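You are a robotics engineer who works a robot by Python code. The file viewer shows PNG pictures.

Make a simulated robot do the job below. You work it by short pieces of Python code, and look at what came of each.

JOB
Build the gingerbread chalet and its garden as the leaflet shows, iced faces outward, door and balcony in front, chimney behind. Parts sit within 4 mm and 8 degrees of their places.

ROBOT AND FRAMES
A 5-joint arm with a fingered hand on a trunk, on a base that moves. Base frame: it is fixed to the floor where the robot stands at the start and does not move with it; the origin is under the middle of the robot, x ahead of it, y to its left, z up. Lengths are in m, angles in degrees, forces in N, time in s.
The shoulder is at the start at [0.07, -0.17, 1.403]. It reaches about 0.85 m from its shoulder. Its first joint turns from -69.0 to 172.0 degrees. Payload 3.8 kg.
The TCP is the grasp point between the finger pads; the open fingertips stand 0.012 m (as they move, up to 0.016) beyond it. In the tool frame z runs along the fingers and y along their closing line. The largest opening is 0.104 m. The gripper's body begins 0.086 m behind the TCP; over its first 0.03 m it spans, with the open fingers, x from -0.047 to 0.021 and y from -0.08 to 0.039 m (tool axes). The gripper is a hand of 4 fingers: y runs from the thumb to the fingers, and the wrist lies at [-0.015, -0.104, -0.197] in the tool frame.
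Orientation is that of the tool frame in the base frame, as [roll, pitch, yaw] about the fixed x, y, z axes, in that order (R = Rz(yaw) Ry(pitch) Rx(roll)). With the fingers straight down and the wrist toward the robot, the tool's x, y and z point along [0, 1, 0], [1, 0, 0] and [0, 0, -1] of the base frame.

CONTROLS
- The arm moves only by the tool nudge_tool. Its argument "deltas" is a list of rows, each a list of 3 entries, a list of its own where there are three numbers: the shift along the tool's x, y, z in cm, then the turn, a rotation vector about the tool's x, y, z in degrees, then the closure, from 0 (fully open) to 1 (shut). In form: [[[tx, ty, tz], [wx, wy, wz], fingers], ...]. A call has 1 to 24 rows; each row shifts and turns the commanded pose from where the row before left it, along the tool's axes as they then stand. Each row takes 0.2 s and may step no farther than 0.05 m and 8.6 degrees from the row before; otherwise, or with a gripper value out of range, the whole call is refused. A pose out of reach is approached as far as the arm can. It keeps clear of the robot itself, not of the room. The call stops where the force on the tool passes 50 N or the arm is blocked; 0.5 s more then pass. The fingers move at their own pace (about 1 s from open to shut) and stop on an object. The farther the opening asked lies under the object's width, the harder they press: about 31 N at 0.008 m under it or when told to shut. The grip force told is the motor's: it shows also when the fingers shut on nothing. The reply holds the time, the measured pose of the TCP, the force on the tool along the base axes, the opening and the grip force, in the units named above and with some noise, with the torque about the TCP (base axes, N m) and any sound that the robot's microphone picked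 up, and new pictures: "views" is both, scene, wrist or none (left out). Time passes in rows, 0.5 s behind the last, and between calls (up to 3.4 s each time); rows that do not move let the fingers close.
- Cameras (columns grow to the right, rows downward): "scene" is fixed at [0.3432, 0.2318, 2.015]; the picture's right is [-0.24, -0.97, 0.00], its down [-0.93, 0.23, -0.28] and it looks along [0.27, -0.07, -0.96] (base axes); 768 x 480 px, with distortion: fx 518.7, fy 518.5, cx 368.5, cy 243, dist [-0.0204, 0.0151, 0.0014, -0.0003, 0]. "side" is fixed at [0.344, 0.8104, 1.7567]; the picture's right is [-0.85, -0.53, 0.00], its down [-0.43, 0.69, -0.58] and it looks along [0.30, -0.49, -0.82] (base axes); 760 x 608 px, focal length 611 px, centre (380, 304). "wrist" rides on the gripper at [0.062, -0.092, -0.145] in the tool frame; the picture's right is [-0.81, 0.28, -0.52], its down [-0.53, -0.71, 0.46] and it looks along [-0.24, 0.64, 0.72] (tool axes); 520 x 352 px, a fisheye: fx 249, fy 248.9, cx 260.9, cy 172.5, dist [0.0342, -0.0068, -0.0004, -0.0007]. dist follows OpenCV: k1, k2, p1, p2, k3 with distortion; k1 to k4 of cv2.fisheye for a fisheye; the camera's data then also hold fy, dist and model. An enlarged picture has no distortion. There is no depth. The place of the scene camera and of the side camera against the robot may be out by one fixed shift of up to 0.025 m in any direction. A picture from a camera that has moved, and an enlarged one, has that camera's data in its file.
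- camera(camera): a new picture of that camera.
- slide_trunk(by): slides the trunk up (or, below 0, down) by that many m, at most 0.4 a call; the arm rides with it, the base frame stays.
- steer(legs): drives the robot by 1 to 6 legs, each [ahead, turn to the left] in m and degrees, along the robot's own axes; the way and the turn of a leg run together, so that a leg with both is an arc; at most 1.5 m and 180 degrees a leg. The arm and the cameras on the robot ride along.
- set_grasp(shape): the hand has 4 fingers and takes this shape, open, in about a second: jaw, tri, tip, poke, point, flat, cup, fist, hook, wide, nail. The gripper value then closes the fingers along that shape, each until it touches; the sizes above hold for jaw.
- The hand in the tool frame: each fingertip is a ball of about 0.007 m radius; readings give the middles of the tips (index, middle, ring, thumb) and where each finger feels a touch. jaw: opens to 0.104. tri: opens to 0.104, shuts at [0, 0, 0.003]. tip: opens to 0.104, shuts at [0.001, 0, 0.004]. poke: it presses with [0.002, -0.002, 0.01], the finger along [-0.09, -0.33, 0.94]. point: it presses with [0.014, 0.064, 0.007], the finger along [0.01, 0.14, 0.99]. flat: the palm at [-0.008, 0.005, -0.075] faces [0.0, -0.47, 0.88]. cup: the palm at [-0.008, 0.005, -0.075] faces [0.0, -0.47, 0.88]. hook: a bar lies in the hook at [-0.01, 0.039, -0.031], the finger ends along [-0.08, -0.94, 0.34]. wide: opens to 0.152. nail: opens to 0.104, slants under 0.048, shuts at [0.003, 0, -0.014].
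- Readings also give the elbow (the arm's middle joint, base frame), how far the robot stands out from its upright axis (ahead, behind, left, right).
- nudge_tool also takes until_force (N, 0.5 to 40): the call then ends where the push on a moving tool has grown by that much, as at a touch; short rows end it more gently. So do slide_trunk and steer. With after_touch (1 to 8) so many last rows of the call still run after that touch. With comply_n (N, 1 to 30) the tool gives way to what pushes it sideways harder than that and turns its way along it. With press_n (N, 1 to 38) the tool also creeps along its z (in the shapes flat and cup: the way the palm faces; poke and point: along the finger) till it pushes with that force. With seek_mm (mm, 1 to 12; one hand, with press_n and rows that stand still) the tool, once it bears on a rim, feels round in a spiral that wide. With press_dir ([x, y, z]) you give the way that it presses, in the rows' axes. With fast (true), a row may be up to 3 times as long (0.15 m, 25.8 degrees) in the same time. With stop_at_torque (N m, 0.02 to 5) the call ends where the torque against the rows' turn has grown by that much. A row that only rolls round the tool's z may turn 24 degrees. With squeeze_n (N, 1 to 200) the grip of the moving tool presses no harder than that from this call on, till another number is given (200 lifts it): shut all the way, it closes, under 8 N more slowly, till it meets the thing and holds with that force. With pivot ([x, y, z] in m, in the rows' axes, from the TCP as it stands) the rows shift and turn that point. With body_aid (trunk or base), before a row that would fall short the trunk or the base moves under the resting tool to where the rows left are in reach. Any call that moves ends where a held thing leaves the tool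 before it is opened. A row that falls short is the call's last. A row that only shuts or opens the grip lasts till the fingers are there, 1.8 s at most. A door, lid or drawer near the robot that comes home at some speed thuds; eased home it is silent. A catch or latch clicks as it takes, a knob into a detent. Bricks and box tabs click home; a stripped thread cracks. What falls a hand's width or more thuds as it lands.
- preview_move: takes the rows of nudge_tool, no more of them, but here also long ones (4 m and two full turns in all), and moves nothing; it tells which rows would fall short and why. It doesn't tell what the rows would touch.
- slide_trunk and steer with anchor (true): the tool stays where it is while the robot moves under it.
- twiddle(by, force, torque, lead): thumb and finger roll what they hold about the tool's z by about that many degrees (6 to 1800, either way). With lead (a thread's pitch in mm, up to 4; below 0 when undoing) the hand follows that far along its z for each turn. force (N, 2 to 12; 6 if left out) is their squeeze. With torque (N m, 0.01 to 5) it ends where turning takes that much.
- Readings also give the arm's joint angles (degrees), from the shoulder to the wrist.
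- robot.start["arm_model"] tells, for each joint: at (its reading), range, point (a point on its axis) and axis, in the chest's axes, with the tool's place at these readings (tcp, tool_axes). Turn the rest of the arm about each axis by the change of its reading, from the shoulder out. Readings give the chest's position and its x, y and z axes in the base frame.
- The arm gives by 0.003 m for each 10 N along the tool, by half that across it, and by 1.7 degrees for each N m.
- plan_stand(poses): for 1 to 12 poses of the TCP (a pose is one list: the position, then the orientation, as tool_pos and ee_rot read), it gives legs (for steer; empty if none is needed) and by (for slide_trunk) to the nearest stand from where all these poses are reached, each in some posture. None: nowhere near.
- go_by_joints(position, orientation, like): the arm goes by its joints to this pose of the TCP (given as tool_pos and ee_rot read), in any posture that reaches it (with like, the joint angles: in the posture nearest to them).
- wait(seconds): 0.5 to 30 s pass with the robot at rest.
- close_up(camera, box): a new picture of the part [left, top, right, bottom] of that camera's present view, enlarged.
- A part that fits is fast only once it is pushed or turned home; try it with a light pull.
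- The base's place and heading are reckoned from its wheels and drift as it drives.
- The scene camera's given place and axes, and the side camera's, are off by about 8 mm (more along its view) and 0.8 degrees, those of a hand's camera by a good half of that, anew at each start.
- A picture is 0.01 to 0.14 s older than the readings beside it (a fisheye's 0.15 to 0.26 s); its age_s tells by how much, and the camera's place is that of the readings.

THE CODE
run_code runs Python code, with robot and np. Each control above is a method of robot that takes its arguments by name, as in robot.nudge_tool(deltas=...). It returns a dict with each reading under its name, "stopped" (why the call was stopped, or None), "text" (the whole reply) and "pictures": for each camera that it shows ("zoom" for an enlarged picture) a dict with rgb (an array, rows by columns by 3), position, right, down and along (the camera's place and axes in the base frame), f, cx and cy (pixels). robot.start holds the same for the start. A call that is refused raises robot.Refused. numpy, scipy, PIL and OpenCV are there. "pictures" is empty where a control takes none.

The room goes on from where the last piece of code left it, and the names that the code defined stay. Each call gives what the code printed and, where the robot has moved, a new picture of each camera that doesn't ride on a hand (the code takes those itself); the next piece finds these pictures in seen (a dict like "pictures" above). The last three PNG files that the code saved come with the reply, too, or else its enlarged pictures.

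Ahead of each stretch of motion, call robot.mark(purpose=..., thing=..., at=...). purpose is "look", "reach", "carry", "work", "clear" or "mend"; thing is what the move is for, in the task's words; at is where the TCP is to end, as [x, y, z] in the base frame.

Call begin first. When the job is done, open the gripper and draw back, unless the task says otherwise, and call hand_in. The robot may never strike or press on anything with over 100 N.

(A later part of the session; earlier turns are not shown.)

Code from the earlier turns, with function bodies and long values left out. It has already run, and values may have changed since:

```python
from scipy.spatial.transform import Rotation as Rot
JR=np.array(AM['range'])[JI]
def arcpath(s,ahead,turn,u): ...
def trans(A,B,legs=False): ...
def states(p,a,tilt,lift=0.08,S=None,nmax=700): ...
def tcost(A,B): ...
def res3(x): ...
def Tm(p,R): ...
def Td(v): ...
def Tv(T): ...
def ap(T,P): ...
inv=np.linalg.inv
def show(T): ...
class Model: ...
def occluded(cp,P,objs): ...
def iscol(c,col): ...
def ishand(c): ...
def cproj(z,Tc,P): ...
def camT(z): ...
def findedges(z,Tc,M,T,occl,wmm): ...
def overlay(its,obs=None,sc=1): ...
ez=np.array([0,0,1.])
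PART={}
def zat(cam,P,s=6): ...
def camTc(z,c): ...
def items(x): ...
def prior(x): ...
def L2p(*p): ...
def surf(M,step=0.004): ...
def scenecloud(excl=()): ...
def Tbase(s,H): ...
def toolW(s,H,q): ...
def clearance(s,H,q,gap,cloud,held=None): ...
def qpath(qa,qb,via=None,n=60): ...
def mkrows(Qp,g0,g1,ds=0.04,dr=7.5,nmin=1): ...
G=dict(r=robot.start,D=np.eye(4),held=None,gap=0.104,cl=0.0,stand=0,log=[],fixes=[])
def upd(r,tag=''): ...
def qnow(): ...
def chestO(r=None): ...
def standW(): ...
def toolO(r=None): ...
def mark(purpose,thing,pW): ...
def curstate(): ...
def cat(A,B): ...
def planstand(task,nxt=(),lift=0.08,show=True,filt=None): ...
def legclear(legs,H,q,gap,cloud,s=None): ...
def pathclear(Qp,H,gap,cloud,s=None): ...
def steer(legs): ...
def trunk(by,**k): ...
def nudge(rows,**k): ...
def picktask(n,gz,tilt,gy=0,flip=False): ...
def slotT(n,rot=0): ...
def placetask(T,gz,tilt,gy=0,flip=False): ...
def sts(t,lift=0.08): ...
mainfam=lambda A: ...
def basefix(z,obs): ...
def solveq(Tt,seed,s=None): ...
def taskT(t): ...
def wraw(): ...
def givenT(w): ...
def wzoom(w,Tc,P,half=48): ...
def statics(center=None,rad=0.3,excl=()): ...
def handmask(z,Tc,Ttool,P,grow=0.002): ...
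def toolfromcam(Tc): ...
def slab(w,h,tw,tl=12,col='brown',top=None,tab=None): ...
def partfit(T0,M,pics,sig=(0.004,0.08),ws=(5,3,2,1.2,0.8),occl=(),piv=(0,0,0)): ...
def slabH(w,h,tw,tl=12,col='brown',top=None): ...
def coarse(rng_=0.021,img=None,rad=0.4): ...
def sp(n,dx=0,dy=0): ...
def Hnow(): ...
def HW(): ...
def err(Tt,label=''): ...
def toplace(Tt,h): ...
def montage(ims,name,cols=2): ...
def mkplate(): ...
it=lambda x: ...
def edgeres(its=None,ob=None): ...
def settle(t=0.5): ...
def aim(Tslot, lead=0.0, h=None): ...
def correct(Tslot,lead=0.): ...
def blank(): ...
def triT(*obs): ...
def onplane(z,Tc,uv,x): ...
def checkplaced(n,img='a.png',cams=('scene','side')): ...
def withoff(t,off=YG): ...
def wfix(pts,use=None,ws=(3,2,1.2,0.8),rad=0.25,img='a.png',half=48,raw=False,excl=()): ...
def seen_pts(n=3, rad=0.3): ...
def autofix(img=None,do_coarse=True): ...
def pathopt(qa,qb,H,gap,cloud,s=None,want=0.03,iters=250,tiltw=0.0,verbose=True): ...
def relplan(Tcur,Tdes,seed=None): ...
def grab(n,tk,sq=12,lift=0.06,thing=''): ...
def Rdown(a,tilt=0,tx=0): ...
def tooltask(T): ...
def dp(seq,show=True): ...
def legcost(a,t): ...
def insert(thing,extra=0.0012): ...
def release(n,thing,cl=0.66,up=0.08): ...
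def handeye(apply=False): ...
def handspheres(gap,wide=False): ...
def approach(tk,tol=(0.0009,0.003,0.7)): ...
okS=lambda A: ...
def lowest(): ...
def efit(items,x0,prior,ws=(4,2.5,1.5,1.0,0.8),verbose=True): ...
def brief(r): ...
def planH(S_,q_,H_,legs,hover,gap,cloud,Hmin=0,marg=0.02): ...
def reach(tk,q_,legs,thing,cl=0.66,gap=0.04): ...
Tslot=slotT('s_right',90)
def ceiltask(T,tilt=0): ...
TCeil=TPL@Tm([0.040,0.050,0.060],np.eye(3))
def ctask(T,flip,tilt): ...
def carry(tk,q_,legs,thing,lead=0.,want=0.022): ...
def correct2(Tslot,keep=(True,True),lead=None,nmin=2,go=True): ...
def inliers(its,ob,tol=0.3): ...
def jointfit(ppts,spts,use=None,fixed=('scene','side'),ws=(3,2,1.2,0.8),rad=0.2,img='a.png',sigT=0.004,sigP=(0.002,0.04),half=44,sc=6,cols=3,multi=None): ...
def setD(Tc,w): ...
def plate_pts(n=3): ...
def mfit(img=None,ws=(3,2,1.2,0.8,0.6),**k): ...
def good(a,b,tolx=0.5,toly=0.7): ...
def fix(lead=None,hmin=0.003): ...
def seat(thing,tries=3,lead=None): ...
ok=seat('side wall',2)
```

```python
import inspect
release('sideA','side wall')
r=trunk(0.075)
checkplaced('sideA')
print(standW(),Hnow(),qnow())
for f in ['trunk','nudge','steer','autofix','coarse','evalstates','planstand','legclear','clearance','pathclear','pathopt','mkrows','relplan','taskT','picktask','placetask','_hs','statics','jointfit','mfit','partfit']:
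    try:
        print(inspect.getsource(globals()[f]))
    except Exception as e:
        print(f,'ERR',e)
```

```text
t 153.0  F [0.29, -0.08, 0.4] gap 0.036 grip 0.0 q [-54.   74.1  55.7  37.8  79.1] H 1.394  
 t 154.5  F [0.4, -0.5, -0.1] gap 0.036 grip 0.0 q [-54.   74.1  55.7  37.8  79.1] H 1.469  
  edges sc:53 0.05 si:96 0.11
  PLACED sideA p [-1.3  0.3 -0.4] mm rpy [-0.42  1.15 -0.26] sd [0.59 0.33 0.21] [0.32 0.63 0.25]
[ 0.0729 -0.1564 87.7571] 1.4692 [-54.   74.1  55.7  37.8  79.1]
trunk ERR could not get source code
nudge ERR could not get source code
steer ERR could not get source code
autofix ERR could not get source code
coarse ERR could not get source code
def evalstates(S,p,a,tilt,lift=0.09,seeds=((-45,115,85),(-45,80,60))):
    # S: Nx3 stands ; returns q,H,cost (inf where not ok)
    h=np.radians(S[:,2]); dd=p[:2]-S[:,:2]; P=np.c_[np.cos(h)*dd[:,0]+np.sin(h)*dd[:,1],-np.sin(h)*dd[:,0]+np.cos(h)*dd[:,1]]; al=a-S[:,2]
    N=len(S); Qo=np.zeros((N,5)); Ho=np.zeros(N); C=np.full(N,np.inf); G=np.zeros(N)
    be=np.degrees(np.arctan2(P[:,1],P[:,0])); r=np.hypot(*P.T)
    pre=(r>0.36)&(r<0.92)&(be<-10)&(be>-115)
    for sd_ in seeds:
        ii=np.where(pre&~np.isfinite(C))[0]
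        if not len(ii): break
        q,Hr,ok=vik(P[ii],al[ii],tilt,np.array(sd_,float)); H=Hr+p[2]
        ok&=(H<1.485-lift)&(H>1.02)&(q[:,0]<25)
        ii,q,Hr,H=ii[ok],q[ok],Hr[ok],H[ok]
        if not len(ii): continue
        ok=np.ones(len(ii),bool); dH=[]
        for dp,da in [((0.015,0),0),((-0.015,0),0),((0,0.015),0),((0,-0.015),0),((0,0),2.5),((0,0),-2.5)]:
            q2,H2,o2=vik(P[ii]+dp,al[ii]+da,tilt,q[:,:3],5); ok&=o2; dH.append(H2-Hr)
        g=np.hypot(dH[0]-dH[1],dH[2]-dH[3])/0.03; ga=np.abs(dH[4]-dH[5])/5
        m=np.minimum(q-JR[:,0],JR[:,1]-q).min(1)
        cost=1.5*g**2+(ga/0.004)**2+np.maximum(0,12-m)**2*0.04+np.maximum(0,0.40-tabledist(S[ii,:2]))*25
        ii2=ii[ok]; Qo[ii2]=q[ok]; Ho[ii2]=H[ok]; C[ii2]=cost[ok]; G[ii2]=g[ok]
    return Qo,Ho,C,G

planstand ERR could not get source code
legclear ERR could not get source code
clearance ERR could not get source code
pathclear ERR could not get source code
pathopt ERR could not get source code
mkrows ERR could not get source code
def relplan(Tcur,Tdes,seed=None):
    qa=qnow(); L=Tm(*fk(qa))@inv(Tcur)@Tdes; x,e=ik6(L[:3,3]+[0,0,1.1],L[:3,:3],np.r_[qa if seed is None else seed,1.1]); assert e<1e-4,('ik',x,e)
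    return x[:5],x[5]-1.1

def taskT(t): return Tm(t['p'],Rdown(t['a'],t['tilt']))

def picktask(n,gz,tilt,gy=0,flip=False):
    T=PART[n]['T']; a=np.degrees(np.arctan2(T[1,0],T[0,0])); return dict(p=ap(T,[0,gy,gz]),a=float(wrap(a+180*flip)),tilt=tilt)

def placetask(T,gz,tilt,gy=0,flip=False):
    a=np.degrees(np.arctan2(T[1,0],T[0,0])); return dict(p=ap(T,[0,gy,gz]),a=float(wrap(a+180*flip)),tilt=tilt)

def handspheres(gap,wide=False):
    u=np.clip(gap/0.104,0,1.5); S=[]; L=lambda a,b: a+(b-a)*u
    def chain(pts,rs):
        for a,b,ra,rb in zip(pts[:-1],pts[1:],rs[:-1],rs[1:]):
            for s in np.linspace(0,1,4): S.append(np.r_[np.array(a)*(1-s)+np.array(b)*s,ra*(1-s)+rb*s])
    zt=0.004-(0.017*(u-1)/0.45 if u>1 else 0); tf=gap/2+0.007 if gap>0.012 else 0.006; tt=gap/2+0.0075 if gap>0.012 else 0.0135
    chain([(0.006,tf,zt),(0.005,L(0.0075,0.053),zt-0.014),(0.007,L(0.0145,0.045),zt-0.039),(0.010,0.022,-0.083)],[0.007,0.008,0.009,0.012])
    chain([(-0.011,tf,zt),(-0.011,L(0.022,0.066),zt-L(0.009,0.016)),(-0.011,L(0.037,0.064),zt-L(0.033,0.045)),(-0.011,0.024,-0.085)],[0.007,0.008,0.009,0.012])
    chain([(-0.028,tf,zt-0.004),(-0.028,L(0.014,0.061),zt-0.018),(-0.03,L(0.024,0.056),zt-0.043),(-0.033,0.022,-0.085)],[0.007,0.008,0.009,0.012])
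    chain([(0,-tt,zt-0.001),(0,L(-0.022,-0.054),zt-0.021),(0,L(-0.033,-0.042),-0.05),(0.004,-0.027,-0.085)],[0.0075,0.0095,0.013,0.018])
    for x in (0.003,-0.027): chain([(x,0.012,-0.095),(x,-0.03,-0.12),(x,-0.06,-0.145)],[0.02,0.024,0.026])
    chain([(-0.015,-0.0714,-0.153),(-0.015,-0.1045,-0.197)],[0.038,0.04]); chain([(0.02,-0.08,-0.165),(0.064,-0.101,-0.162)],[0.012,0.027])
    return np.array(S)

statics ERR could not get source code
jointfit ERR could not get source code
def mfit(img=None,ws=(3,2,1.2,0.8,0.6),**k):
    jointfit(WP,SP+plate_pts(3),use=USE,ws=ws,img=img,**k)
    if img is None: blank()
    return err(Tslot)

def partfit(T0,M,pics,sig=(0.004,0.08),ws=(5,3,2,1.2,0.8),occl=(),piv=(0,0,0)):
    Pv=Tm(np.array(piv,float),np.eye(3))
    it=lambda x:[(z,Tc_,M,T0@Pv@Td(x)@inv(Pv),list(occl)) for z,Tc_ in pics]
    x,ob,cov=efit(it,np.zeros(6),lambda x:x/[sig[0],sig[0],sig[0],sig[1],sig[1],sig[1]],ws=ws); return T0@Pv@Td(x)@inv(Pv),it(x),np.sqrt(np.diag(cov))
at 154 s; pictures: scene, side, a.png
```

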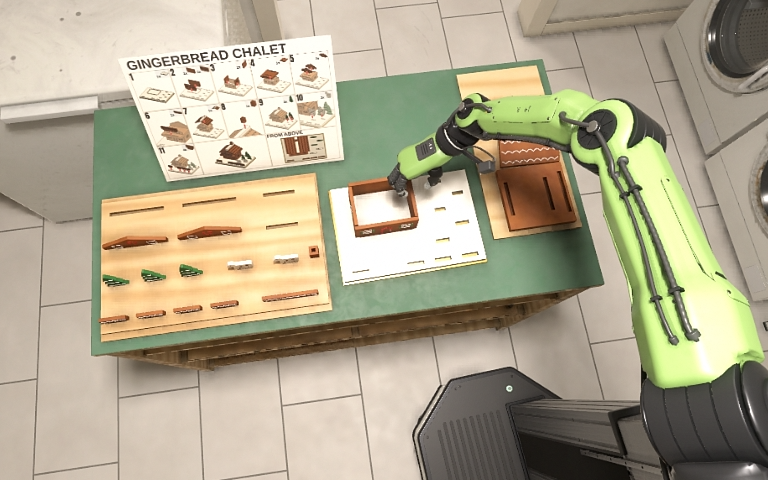

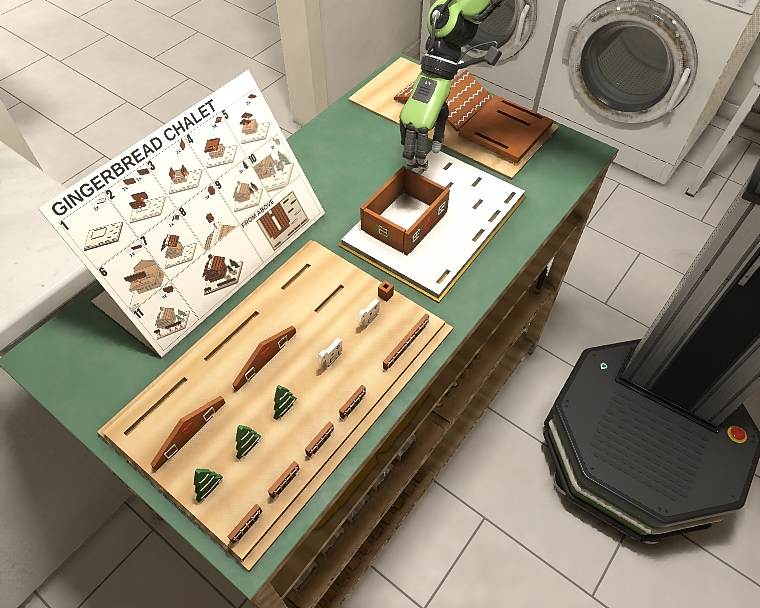

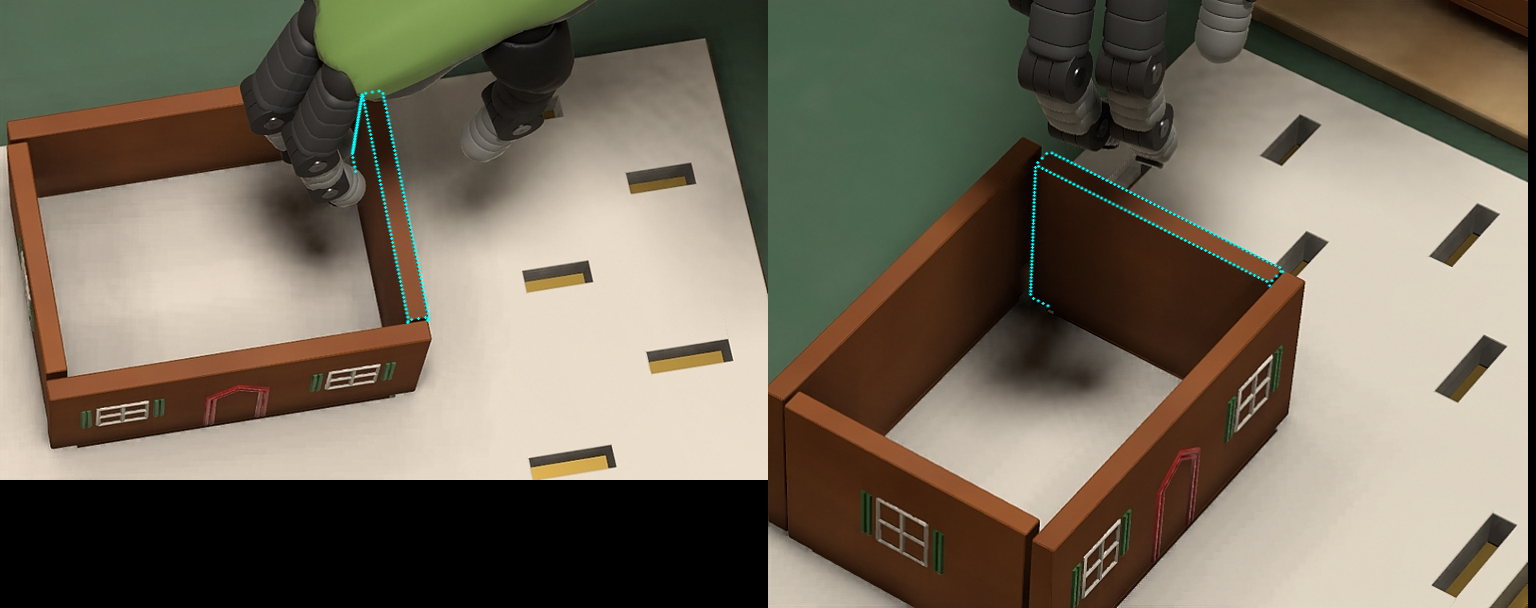

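```python
import inspect
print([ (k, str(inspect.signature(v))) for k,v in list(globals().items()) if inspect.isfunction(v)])
Tc_=PART['ceil']['T']
print(show(Tc_), show(TCeil))
z1=zat('scene',ap(Tc_,[-0.013,0.02,0.01])); z2=zat('side',ap(Tc_,[-0.013,0.02,0.01]))
z3=robot.close_up(camera='scene',box=[110,30,350,180])['pictures']['zoom']
z4=robot.close_up(camera='side',box=[30,80,340,360])['pictures']['zoom']
from PIL import Image
Image.fromarray(np.hstack([np.array(Image.fromarray(z1['rgb']).resize((768,480))),np.array(Image.fromarray(z2['rgb']).resize((600,480)))])).save('a.png')
Image.fromarray(z3['rgb']).resize((1344,840),Image.LANCZOS).save('b.png')
Image.fromarray(z4['rgb']).resize((1200,960),Image.LANCZOS).save('c.png')
```

```text
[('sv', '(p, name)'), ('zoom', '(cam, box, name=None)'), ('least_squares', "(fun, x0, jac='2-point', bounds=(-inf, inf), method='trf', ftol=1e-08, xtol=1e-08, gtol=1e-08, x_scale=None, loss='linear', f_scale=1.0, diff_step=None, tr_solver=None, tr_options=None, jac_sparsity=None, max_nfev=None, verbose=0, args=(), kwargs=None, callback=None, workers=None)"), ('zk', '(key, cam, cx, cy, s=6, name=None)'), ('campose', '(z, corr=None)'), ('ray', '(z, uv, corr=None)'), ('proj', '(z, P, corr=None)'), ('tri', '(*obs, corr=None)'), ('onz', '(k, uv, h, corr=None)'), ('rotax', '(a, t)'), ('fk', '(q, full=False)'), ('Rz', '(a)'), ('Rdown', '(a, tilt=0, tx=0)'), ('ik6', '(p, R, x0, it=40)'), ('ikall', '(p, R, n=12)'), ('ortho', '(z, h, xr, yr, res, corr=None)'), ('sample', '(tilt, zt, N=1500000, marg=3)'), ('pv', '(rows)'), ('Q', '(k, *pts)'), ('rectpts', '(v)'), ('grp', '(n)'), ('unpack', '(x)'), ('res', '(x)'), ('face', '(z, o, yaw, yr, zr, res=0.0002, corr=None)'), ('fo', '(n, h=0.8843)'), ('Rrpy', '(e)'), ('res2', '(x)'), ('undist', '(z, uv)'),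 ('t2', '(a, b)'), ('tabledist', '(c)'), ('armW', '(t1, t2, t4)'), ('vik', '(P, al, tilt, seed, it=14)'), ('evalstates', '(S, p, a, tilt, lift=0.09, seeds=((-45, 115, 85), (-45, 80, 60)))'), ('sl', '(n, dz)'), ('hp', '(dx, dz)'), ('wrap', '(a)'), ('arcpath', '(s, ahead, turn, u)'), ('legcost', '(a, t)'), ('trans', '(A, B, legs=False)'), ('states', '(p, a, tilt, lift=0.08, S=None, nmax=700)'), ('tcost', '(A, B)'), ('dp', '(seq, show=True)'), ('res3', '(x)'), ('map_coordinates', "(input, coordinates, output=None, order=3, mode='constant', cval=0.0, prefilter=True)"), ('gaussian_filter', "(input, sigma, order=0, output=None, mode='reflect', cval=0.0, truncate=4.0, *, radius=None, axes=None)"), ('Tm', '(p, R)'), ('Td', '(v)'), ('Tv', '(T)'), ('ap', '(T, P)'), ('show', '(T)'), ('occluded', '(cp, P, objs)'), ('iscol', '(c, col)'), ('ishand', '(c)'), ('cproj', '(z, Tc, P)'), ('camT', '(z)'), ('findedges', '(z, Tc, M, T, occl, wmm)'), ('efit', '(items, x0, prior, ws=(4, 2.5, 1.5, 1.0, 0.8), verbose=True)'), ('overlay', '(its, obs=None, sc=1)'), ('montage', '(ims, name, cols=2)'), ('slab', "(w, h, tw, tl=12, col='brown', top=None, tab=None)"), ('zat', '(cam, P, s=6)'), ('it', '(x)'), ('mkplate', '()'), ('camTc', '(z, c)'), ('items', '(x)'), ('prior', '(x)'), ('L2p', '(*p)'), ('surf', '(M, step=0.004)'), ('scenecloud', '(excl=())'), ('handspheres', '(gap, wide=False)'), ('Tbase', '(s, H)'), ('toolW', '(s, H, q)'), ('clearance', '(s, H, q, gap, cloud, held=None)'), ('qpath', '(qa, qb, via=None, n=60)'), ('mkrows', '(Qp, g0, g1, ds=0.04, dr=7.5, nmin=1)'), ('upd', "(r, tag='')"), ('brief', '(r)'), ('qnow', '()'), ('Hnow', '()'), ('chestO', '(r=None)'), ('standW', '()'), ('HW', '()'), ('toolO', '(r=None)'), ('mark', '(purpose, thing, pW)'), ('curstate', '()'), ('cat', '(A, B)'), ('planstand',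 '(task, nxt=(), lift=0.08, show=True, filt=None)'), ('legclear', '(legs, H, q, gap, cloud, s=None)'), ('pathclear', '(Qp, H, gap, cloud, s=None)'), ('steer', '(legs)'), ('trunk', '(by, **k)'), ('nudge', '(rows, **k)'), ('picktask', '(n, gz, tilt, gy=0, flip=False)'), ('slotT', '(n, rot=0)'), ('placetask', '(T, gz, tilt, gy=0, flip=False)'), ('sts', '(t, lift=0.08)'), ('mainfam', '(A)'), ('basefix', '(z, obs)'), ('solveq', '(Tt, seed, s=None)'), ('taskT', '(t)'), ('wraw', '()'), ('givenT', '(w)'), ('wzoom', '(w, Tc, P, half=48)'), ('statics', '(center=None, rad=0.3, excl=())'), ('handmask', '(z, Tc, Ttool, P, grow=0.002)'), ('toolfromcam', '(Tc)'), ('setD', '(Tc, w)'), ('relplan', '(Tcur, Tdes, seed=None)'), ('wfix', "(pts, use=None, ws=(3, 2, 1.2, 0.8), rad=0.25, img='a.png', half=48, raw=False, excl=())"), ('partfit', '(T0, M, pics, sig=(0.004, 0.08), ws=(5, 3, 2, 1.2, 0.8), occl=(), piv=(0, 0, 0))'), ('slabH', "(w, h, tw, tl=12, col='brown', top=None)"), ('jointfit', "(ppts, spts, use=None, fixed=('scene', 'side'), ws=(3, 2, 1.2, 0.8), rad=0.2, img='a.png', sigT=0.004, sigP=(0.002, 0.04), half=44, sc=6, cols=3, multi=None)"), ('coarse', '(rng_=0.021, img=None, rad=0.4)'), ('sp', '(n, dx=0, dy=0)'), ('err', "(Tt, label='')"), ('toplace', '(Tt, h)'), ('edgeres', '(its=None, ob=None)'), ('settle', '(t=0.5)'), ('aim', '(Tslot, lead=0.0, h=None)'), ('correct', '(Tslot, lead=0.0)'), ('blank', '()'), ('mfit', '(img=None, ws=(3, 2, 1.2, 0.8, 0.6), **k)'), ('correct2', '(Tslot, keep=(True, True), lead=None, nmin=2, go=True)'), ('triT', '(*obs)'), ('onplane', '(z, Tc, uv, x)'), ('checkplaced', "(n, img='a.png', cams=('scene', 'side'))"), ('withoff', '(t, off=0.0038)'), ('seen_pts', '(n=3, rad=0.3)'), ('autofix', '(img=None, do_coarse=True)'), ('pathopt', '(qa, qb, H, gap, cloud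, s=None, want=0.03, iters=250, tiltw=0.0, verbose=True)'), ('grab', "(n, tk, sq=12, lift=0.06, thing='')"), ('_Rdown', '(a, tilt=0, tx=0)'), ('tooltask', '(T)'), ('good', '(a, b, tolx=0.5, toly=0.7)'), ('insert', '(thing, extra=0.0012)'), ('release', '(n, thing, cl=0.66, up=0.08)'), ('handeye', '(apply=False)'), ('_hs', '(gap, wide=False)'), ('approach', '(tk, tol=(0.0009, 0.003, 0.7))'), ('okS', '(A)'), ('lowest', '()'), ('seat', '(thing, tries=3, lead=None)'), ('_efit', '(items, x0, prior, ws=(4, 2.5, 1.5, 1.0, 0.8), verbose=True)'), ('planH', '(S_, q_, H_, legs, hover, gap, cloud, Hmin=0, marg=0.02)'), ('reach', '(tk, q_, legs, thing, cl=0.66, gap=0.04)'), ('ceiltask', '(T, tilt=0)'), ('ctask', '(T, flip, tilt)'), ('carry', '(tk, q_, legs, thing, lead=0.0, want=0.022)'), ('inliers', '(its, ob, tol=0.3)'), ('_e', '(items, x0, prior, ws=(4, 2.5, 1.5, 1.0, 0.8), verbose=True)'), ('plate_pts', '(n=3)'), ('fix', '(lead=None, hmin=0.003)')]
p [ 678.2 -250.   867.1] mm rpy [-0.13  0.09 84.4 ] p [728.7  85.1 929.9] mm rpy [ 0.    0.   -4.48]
at 154 s; pictures: a.png, b.png, c.png
```

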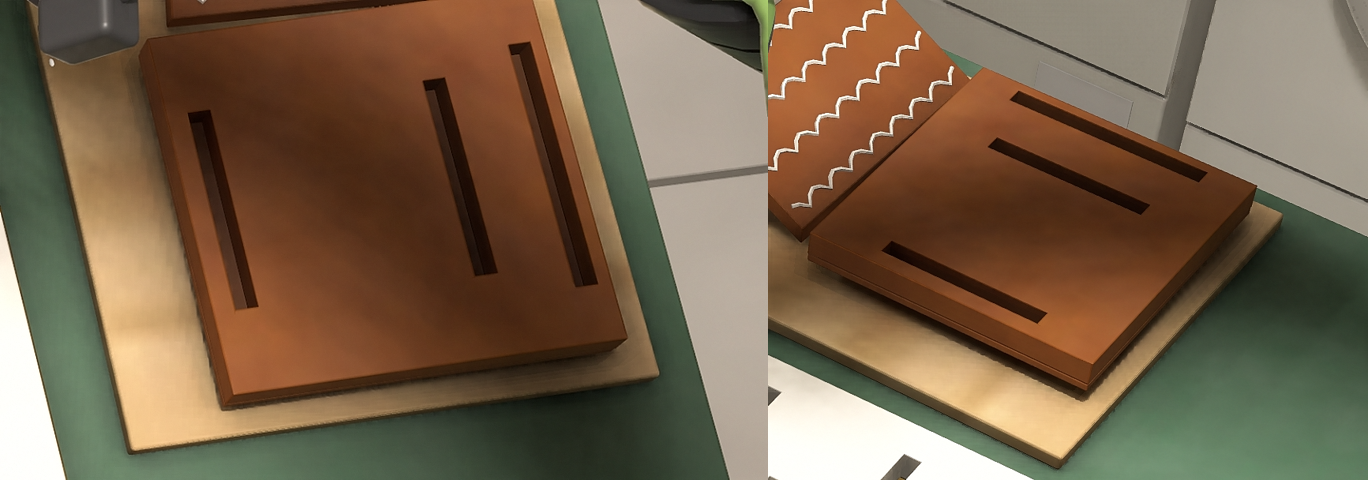

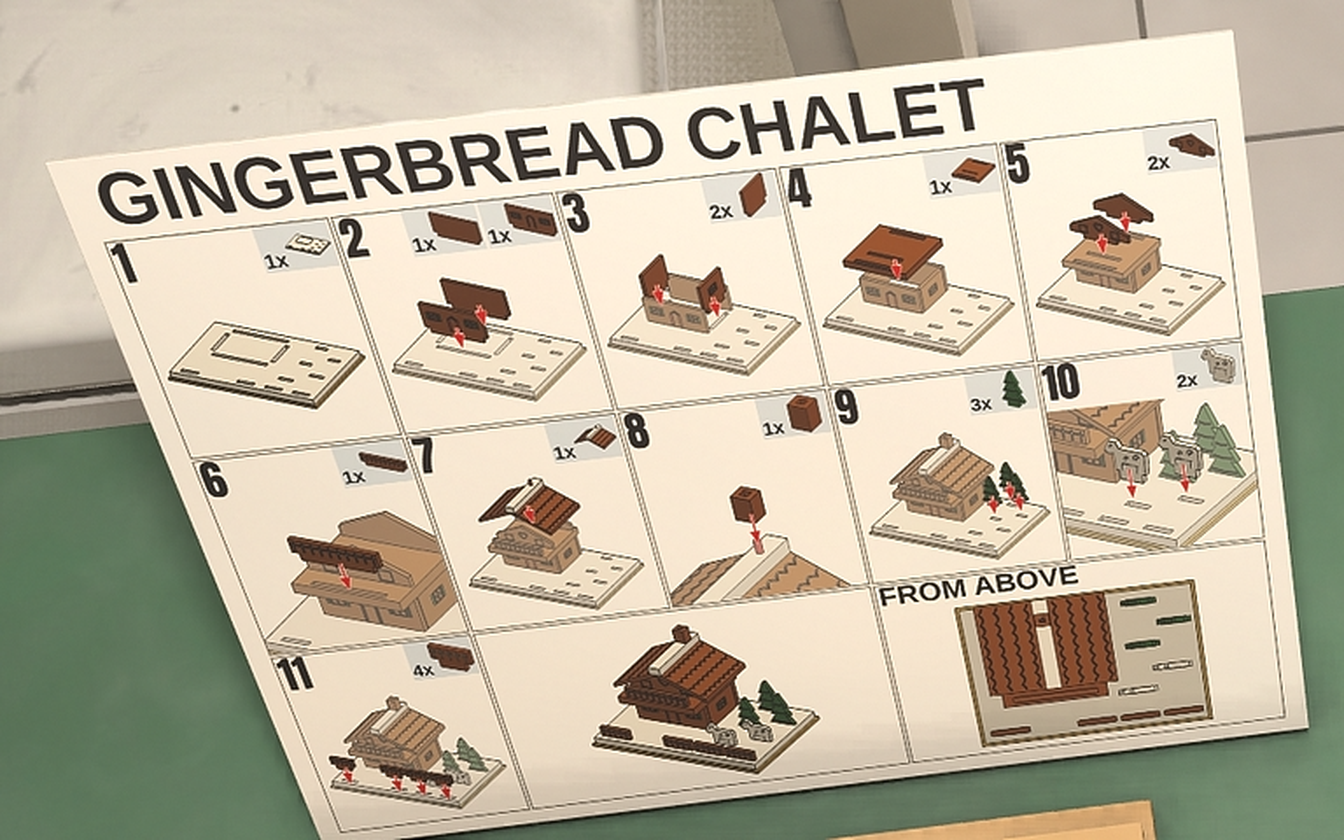

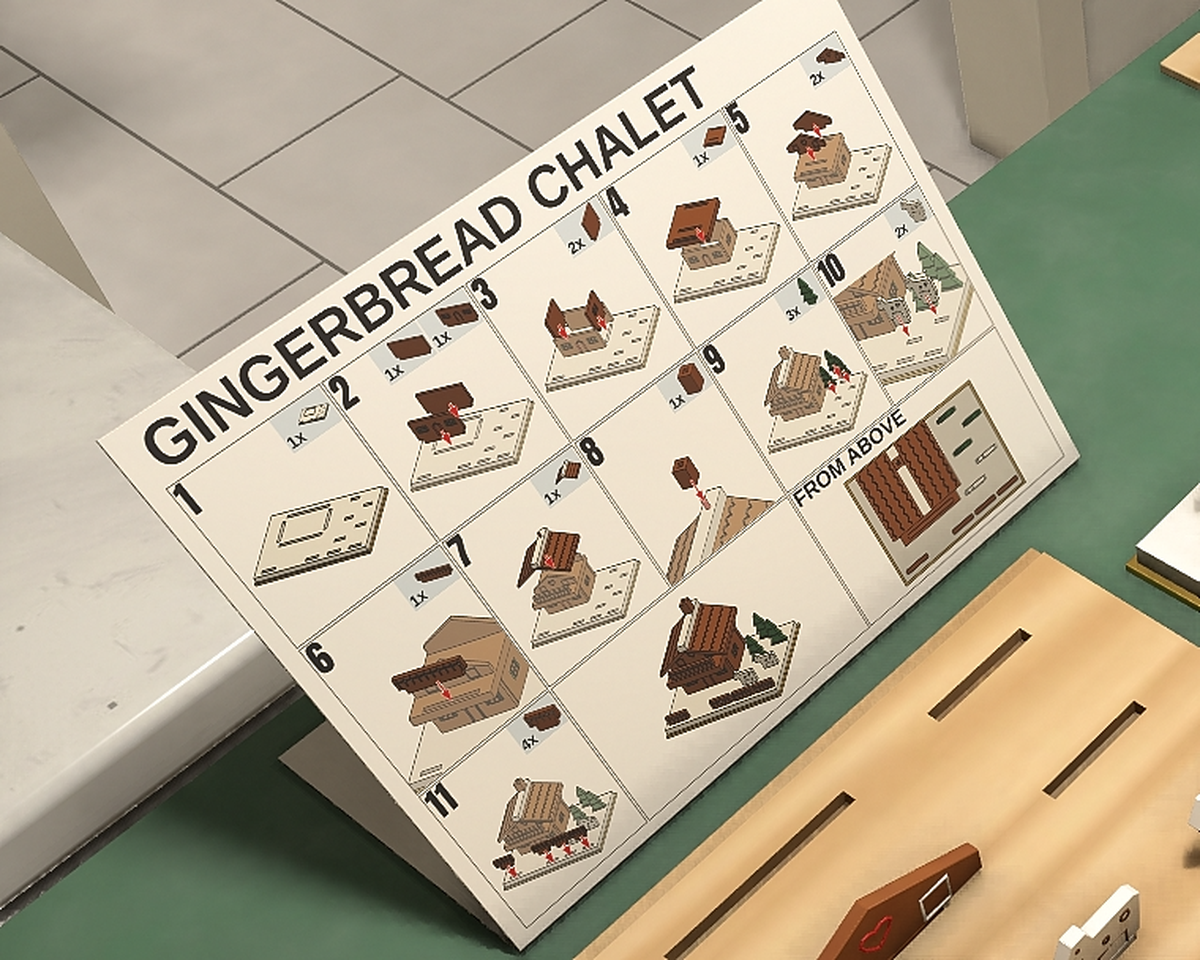

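```python
Tc_=PART['ceil']['T']
mark('reach','ceiling',ap(Tc_,[-0.013,0,0.0]))
r=robot.set_grasp(shape='wide'); upd(r); G['cl']=0
print(r['text'])
Tt=toolW(standW(),HW(),qnow()); print(show(Tt))
P=ap(Tt,[0,0,-0.04])
z1=zat('scene',P,4); z2=zat('side',P,4); w=robot.camera(camera='wrist')['pictures']['wrist']
Image.fromarray(z1['rgb']).save('a.png'); Image.fromarray(z2['rgb']).save('b.png'); Image.fromarray(w['rgb']).resize((1040,704),Image.LANCZOS).save('c.png')
```

```text
clock: 155.4
tool_pos: [0.7133, 0.0181, 0.9883]
ee_rot: [-179.7, -5.7, 175.3]
ft_force: [-0.3, 0.3, 0.2]
moment: [0.0, -0.02, -0.02]
finger_gap: 0.1483
grip_force: 0.0
shape: wide
fingertips: [[0.0055, 0.0815, -0.0128], [-0.0096, 0.078, -0.0097], [-0.0275, 0.075, -0.0122], [-0.0001, -0.0818, -0.0141]]
joint angles: [-54.1, 74.2, 0.0, 55.7, 0.0, 37.9, 79.2]
elbow: [0.5598, -0.1687, 1.3899]
trunk travel left (down, up): [-0.921, 0.019]
robot x, y, heading: [0.0614, -0.1566, 87.1]
stands out: [0.297, 0.272, 0.309, 0.726]
chest position: [0.0629, -0.1552, 1.4689]
chest axes: [[0.047, 0.9989, 0.0], [-0.9989, 0.047, 0.0003], [0.0003, -0.0001, 1.0]]
p [722.   21.8 990.6] mm rpy [-179.63   -5.77  175.8 ]
at 155 s; pictures: scene, side, a.png, b.png, c.png
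```

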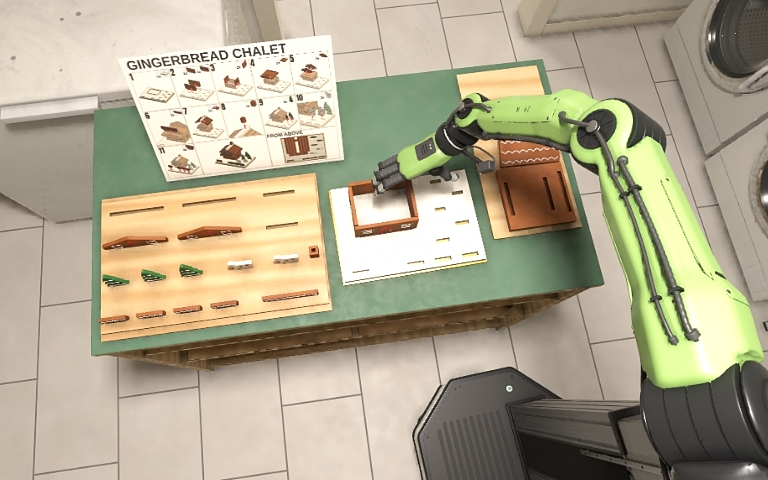

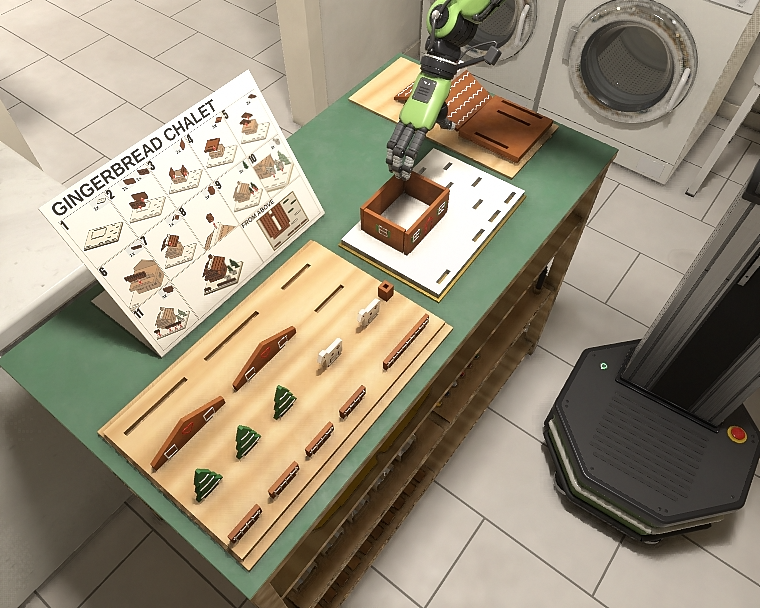

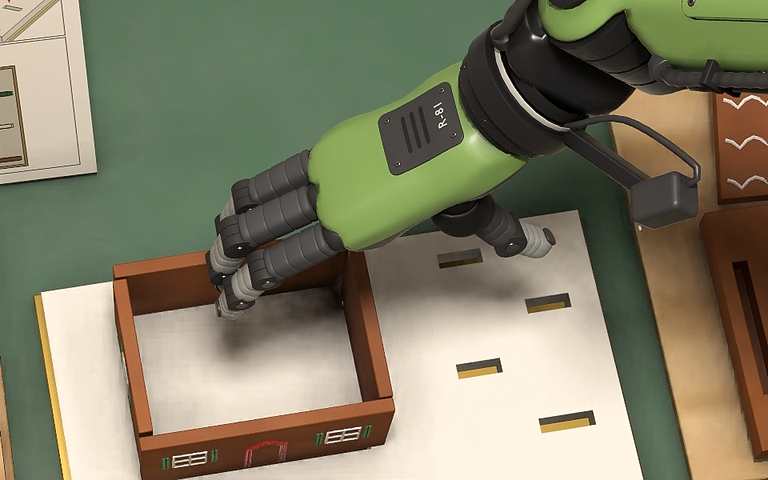

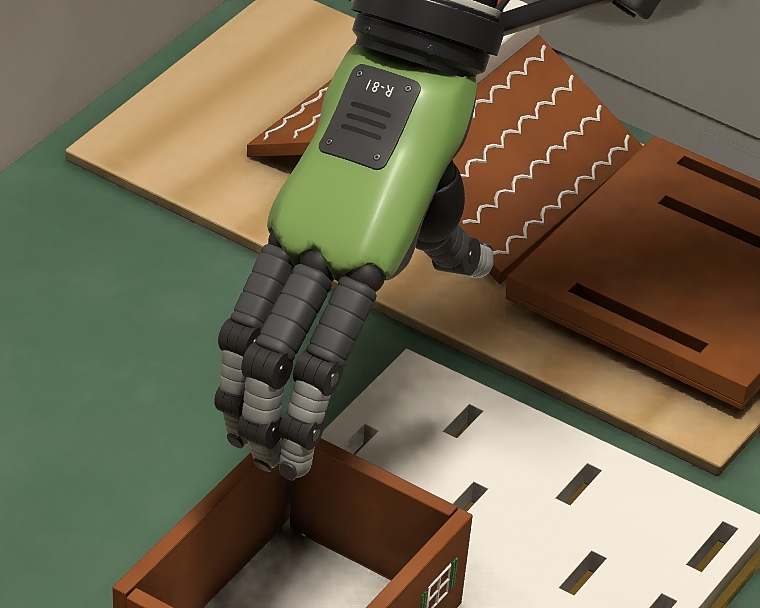

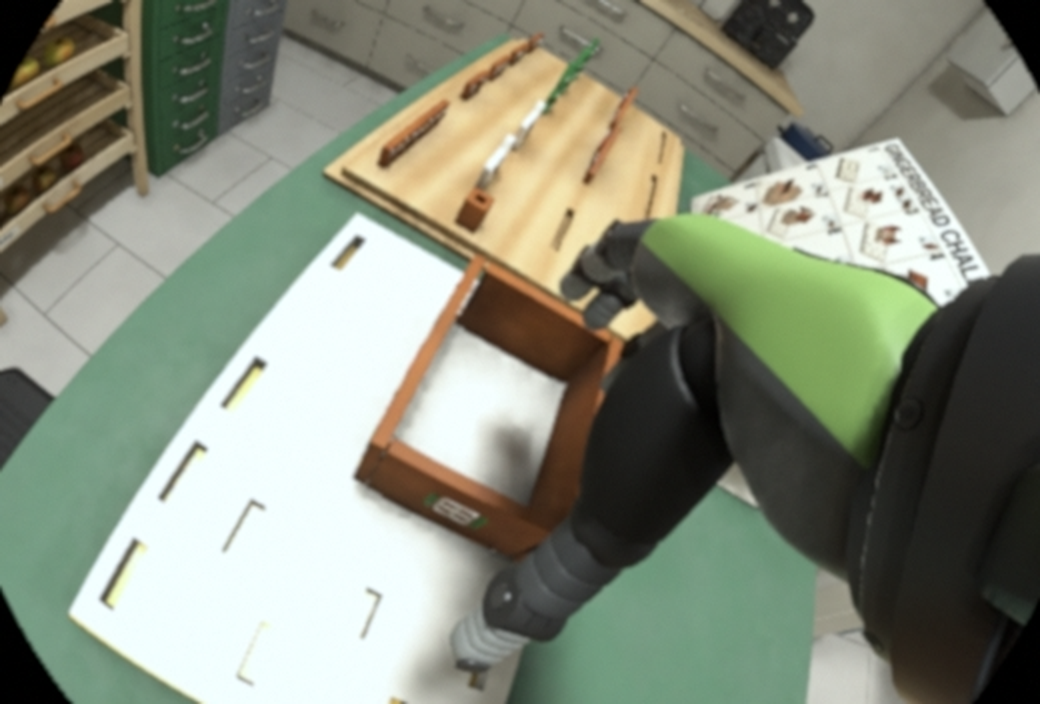

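```python
r=robot.camera(camera='side'); print(r['text'])
print(r.keys())
P=ap(Tt,[0,-0.07,-0.03]); P2=ap(Tt,[0,0.075,-0.03])
zs=[zat('scene',P,10),zat('side',P,10),zat('scene',P2,10),zat('side',P2,10)]
ims=[]
import cv2
for z in zs:
    im=z['rgb'].copy(); ims.append(im)
    print(im.shape)
montage(ims,'a.png')
```

```text
taken
dict_keys(['stopped', 'text', 'taken', 'pictures'])
(480, 768, 3)
(608, 760, 3)
(480, 768, 3)
(608, 760, 3)
at 155 s; pictures: a.png
```

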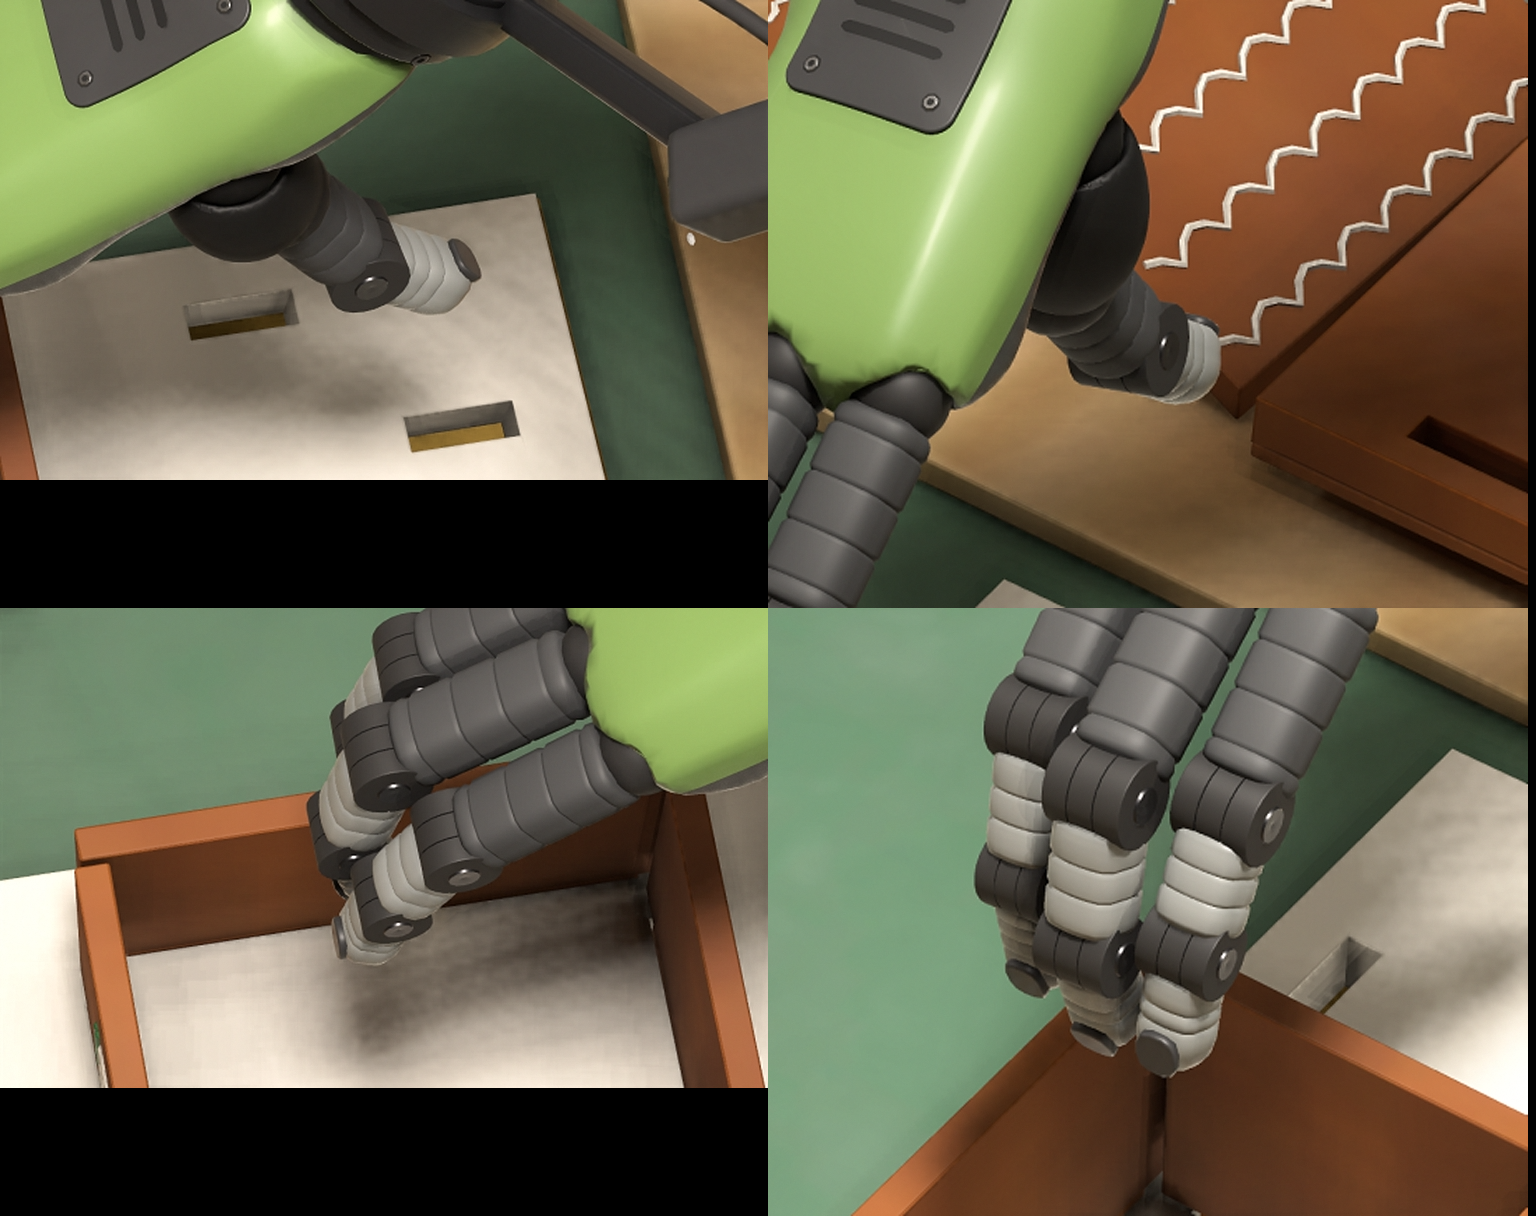

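```python
def tri2(i,uv,j,uv2):
    return triT((zs[i],camT(zs[i]),uv),(zs[j],camT(zs[j]),uv2))
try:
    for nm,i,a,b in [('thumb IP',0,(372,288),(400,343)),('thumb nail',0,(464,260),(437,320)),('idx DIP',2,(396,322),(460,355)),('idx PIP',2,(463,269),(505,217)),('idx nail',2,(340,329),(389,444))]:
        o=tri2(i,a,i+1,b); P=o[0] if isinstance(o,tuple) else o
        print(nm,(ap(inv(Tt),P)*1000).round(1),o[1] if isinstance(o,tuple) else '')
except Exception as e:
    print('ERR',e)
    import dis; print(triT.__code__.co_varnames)
print(robot.start['text'][:3000])
```

```text
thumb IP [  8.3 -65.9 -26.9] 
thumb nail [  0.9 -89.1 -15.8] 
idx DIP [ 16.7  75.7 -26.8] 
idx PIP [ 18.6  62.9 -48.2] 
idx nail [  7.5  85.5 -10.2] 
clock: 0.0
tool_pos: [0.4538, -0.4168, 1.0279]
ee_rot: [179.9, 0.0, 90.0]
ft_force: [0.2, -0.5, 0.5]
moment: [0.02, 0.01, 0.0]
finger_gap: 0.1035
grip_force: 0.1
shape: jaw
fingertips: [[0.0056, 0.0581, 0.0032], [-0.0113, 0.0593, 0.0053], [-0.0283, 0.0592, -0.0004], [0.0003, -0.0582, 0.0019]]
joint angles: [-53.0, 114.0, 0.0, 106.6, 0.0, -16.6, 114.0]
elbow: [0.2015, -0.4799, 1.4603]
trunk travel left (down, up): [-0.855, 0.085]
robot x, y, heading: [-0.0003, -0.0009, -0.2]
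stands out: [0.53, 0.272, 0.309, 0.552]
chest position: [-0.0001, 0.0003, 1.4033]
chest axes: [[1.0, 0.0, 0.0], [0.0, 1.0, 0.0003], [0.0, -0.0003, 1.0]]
at 155 s; pictures: none, as the robot has not moved
```

```python
print(robot.start['arm_model']); print(JR)
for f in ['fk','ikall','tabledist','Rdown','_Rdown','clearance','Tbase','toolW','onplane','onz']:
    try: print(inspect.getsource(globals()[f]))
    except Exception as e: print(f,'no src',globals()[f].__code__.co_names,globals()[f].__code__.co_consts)
P=ap(Tc_,[-0.11,0,-0.01])
za=zat('scene',P,4); zb=zat('side',P,5)
Image.fromarray(za['rgb']).resize((1536,960),Image.LANCZOS).save('a.png'); Image.fromarray(zb['rgb']).resize((1520,1216),Image.LANCZOS).save('b.png')
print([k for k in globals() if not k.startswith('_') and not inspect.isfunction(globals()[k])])
```

```text
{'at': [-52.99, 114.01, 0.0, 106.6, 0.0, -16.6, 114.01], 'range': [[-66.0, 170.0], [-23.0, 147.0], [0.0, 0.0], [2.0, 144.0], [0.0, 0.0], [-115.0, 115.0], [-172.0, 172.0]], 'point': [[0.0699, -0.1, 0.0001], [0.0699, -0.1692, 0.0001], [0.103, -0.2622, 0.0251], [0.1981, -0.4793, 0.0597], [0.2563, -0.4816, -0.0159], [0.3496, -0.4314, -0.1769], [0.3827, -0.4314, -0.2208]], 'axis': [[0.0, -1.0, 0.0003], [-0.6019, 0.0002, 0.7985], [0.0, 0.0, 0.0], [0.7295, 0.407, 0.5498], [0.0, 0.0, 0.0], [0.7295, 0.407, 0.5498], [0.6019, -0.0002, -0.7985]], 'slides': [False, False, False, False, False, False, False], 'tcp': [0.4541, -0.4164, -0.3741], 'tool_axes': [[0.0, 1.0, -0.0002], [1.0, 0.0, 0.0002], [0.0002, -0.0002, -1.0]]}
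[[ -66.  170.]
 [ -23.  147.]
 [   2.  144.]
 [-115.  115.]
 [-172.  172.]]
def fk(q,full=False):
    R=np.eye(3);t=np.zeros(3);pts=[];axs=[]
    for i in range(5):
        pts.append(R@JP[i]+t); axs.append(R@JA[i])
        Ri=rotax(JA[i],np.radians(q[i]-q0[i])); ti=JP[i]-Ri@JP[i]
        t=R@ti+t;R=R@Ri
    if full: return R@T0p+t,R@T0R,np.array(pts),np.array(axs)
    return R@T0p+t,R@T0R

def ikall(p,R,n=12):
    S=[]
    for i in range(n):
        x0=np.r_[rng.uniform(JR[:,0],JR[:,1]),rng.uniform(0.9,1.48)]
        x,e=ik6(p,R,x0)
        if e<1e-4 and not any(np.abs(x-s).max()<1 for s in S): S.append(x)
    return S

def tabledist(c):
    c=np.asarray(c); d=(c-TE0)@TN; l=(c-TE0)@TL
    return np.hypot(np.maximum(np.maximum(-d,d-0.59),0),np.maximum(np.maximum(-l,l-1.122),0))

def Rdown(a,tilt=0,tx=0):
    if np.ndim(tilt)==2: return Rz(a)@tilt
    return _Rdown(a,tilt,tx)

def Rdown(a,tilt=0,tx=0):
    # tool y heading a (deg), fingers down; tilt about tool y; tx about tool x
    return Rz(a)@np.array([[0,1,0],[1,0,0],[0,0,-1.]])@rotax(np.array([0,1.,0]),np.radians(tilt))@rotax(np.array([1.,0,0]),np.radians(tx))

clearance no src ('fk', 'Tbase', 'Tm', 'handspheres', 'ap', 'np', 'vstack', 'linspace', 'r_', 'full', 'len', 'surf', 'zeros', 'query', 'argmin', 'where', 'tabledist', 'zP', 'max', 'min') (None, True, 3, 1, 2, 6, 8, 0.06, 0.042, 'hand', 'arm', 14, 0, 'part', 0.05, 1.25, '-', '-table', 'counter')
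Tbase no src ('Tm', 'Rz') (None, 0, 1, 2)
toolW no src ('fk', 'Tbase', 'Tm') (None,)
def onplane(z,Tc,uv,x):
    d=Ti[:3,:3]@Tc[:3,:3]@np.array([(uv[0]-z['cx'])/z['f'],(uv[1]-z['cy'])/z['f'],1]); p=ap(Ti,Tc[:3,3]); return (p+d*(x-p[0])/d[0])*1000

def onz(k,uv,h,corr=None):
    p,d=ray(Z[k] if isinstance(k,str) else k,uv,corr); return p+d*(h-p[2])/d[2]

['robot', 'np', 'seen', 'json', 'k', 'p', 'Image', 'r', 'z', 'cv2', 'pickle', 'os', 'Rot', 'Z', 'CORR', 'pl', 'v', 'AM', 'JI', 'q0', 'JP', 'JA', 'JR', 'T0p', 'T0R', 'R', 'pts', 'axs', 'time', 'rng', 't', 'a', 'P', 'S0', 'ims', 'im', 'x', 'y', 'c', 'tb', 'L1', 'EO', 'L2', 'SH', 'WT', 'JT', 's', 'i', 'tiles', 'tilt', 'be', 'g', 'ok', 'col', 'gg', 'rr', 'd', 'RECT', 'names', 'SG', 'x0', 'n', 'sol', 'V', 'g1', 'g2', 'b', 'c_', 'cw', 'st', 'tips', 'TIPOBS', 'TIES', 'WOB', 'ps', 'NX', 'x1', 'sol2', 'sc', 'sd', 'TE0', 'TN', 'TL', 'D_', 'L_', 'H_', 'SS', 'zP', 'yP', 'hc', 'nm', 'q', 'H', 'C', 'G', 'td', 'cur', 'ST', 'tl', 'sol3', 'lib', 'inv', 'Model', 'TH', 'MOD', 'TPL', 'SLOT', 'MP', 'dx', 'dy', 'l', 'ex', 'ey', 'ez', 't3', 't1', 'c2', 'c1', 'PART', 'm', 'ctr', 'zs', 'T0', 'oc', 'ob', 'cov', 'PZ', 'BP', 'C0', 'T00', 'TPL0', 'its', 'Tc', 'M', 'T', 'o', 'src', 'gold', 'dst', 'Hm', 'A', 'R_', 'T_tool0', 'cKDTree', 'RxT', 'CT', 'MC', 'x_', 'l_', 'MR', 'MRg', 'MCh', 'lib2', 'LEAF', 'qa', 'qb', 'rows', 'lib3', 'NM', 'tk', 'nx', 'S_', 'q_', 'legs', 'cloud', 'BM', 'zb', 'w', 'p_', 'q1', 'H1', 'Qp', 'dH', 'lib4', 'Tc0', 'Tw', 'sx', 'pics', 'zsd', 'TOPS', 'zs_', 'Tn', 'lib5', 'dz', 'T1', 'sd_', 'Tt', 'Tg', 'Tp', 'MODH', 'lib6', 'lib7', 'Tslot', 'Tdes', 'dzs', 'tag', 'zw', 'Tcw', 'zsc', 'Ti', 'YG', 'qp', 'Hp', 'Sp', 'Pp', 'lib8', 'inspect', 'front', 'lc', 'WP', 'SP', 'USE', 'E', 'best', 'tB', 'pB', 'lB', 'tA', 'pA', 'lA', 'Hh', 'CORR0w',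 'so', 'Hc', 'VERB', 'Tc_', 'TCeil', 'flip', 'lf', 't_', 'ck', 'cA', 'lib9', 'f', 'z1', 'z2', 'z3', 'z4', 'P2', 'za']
at 155 s; pictures: a.png, b.png
```

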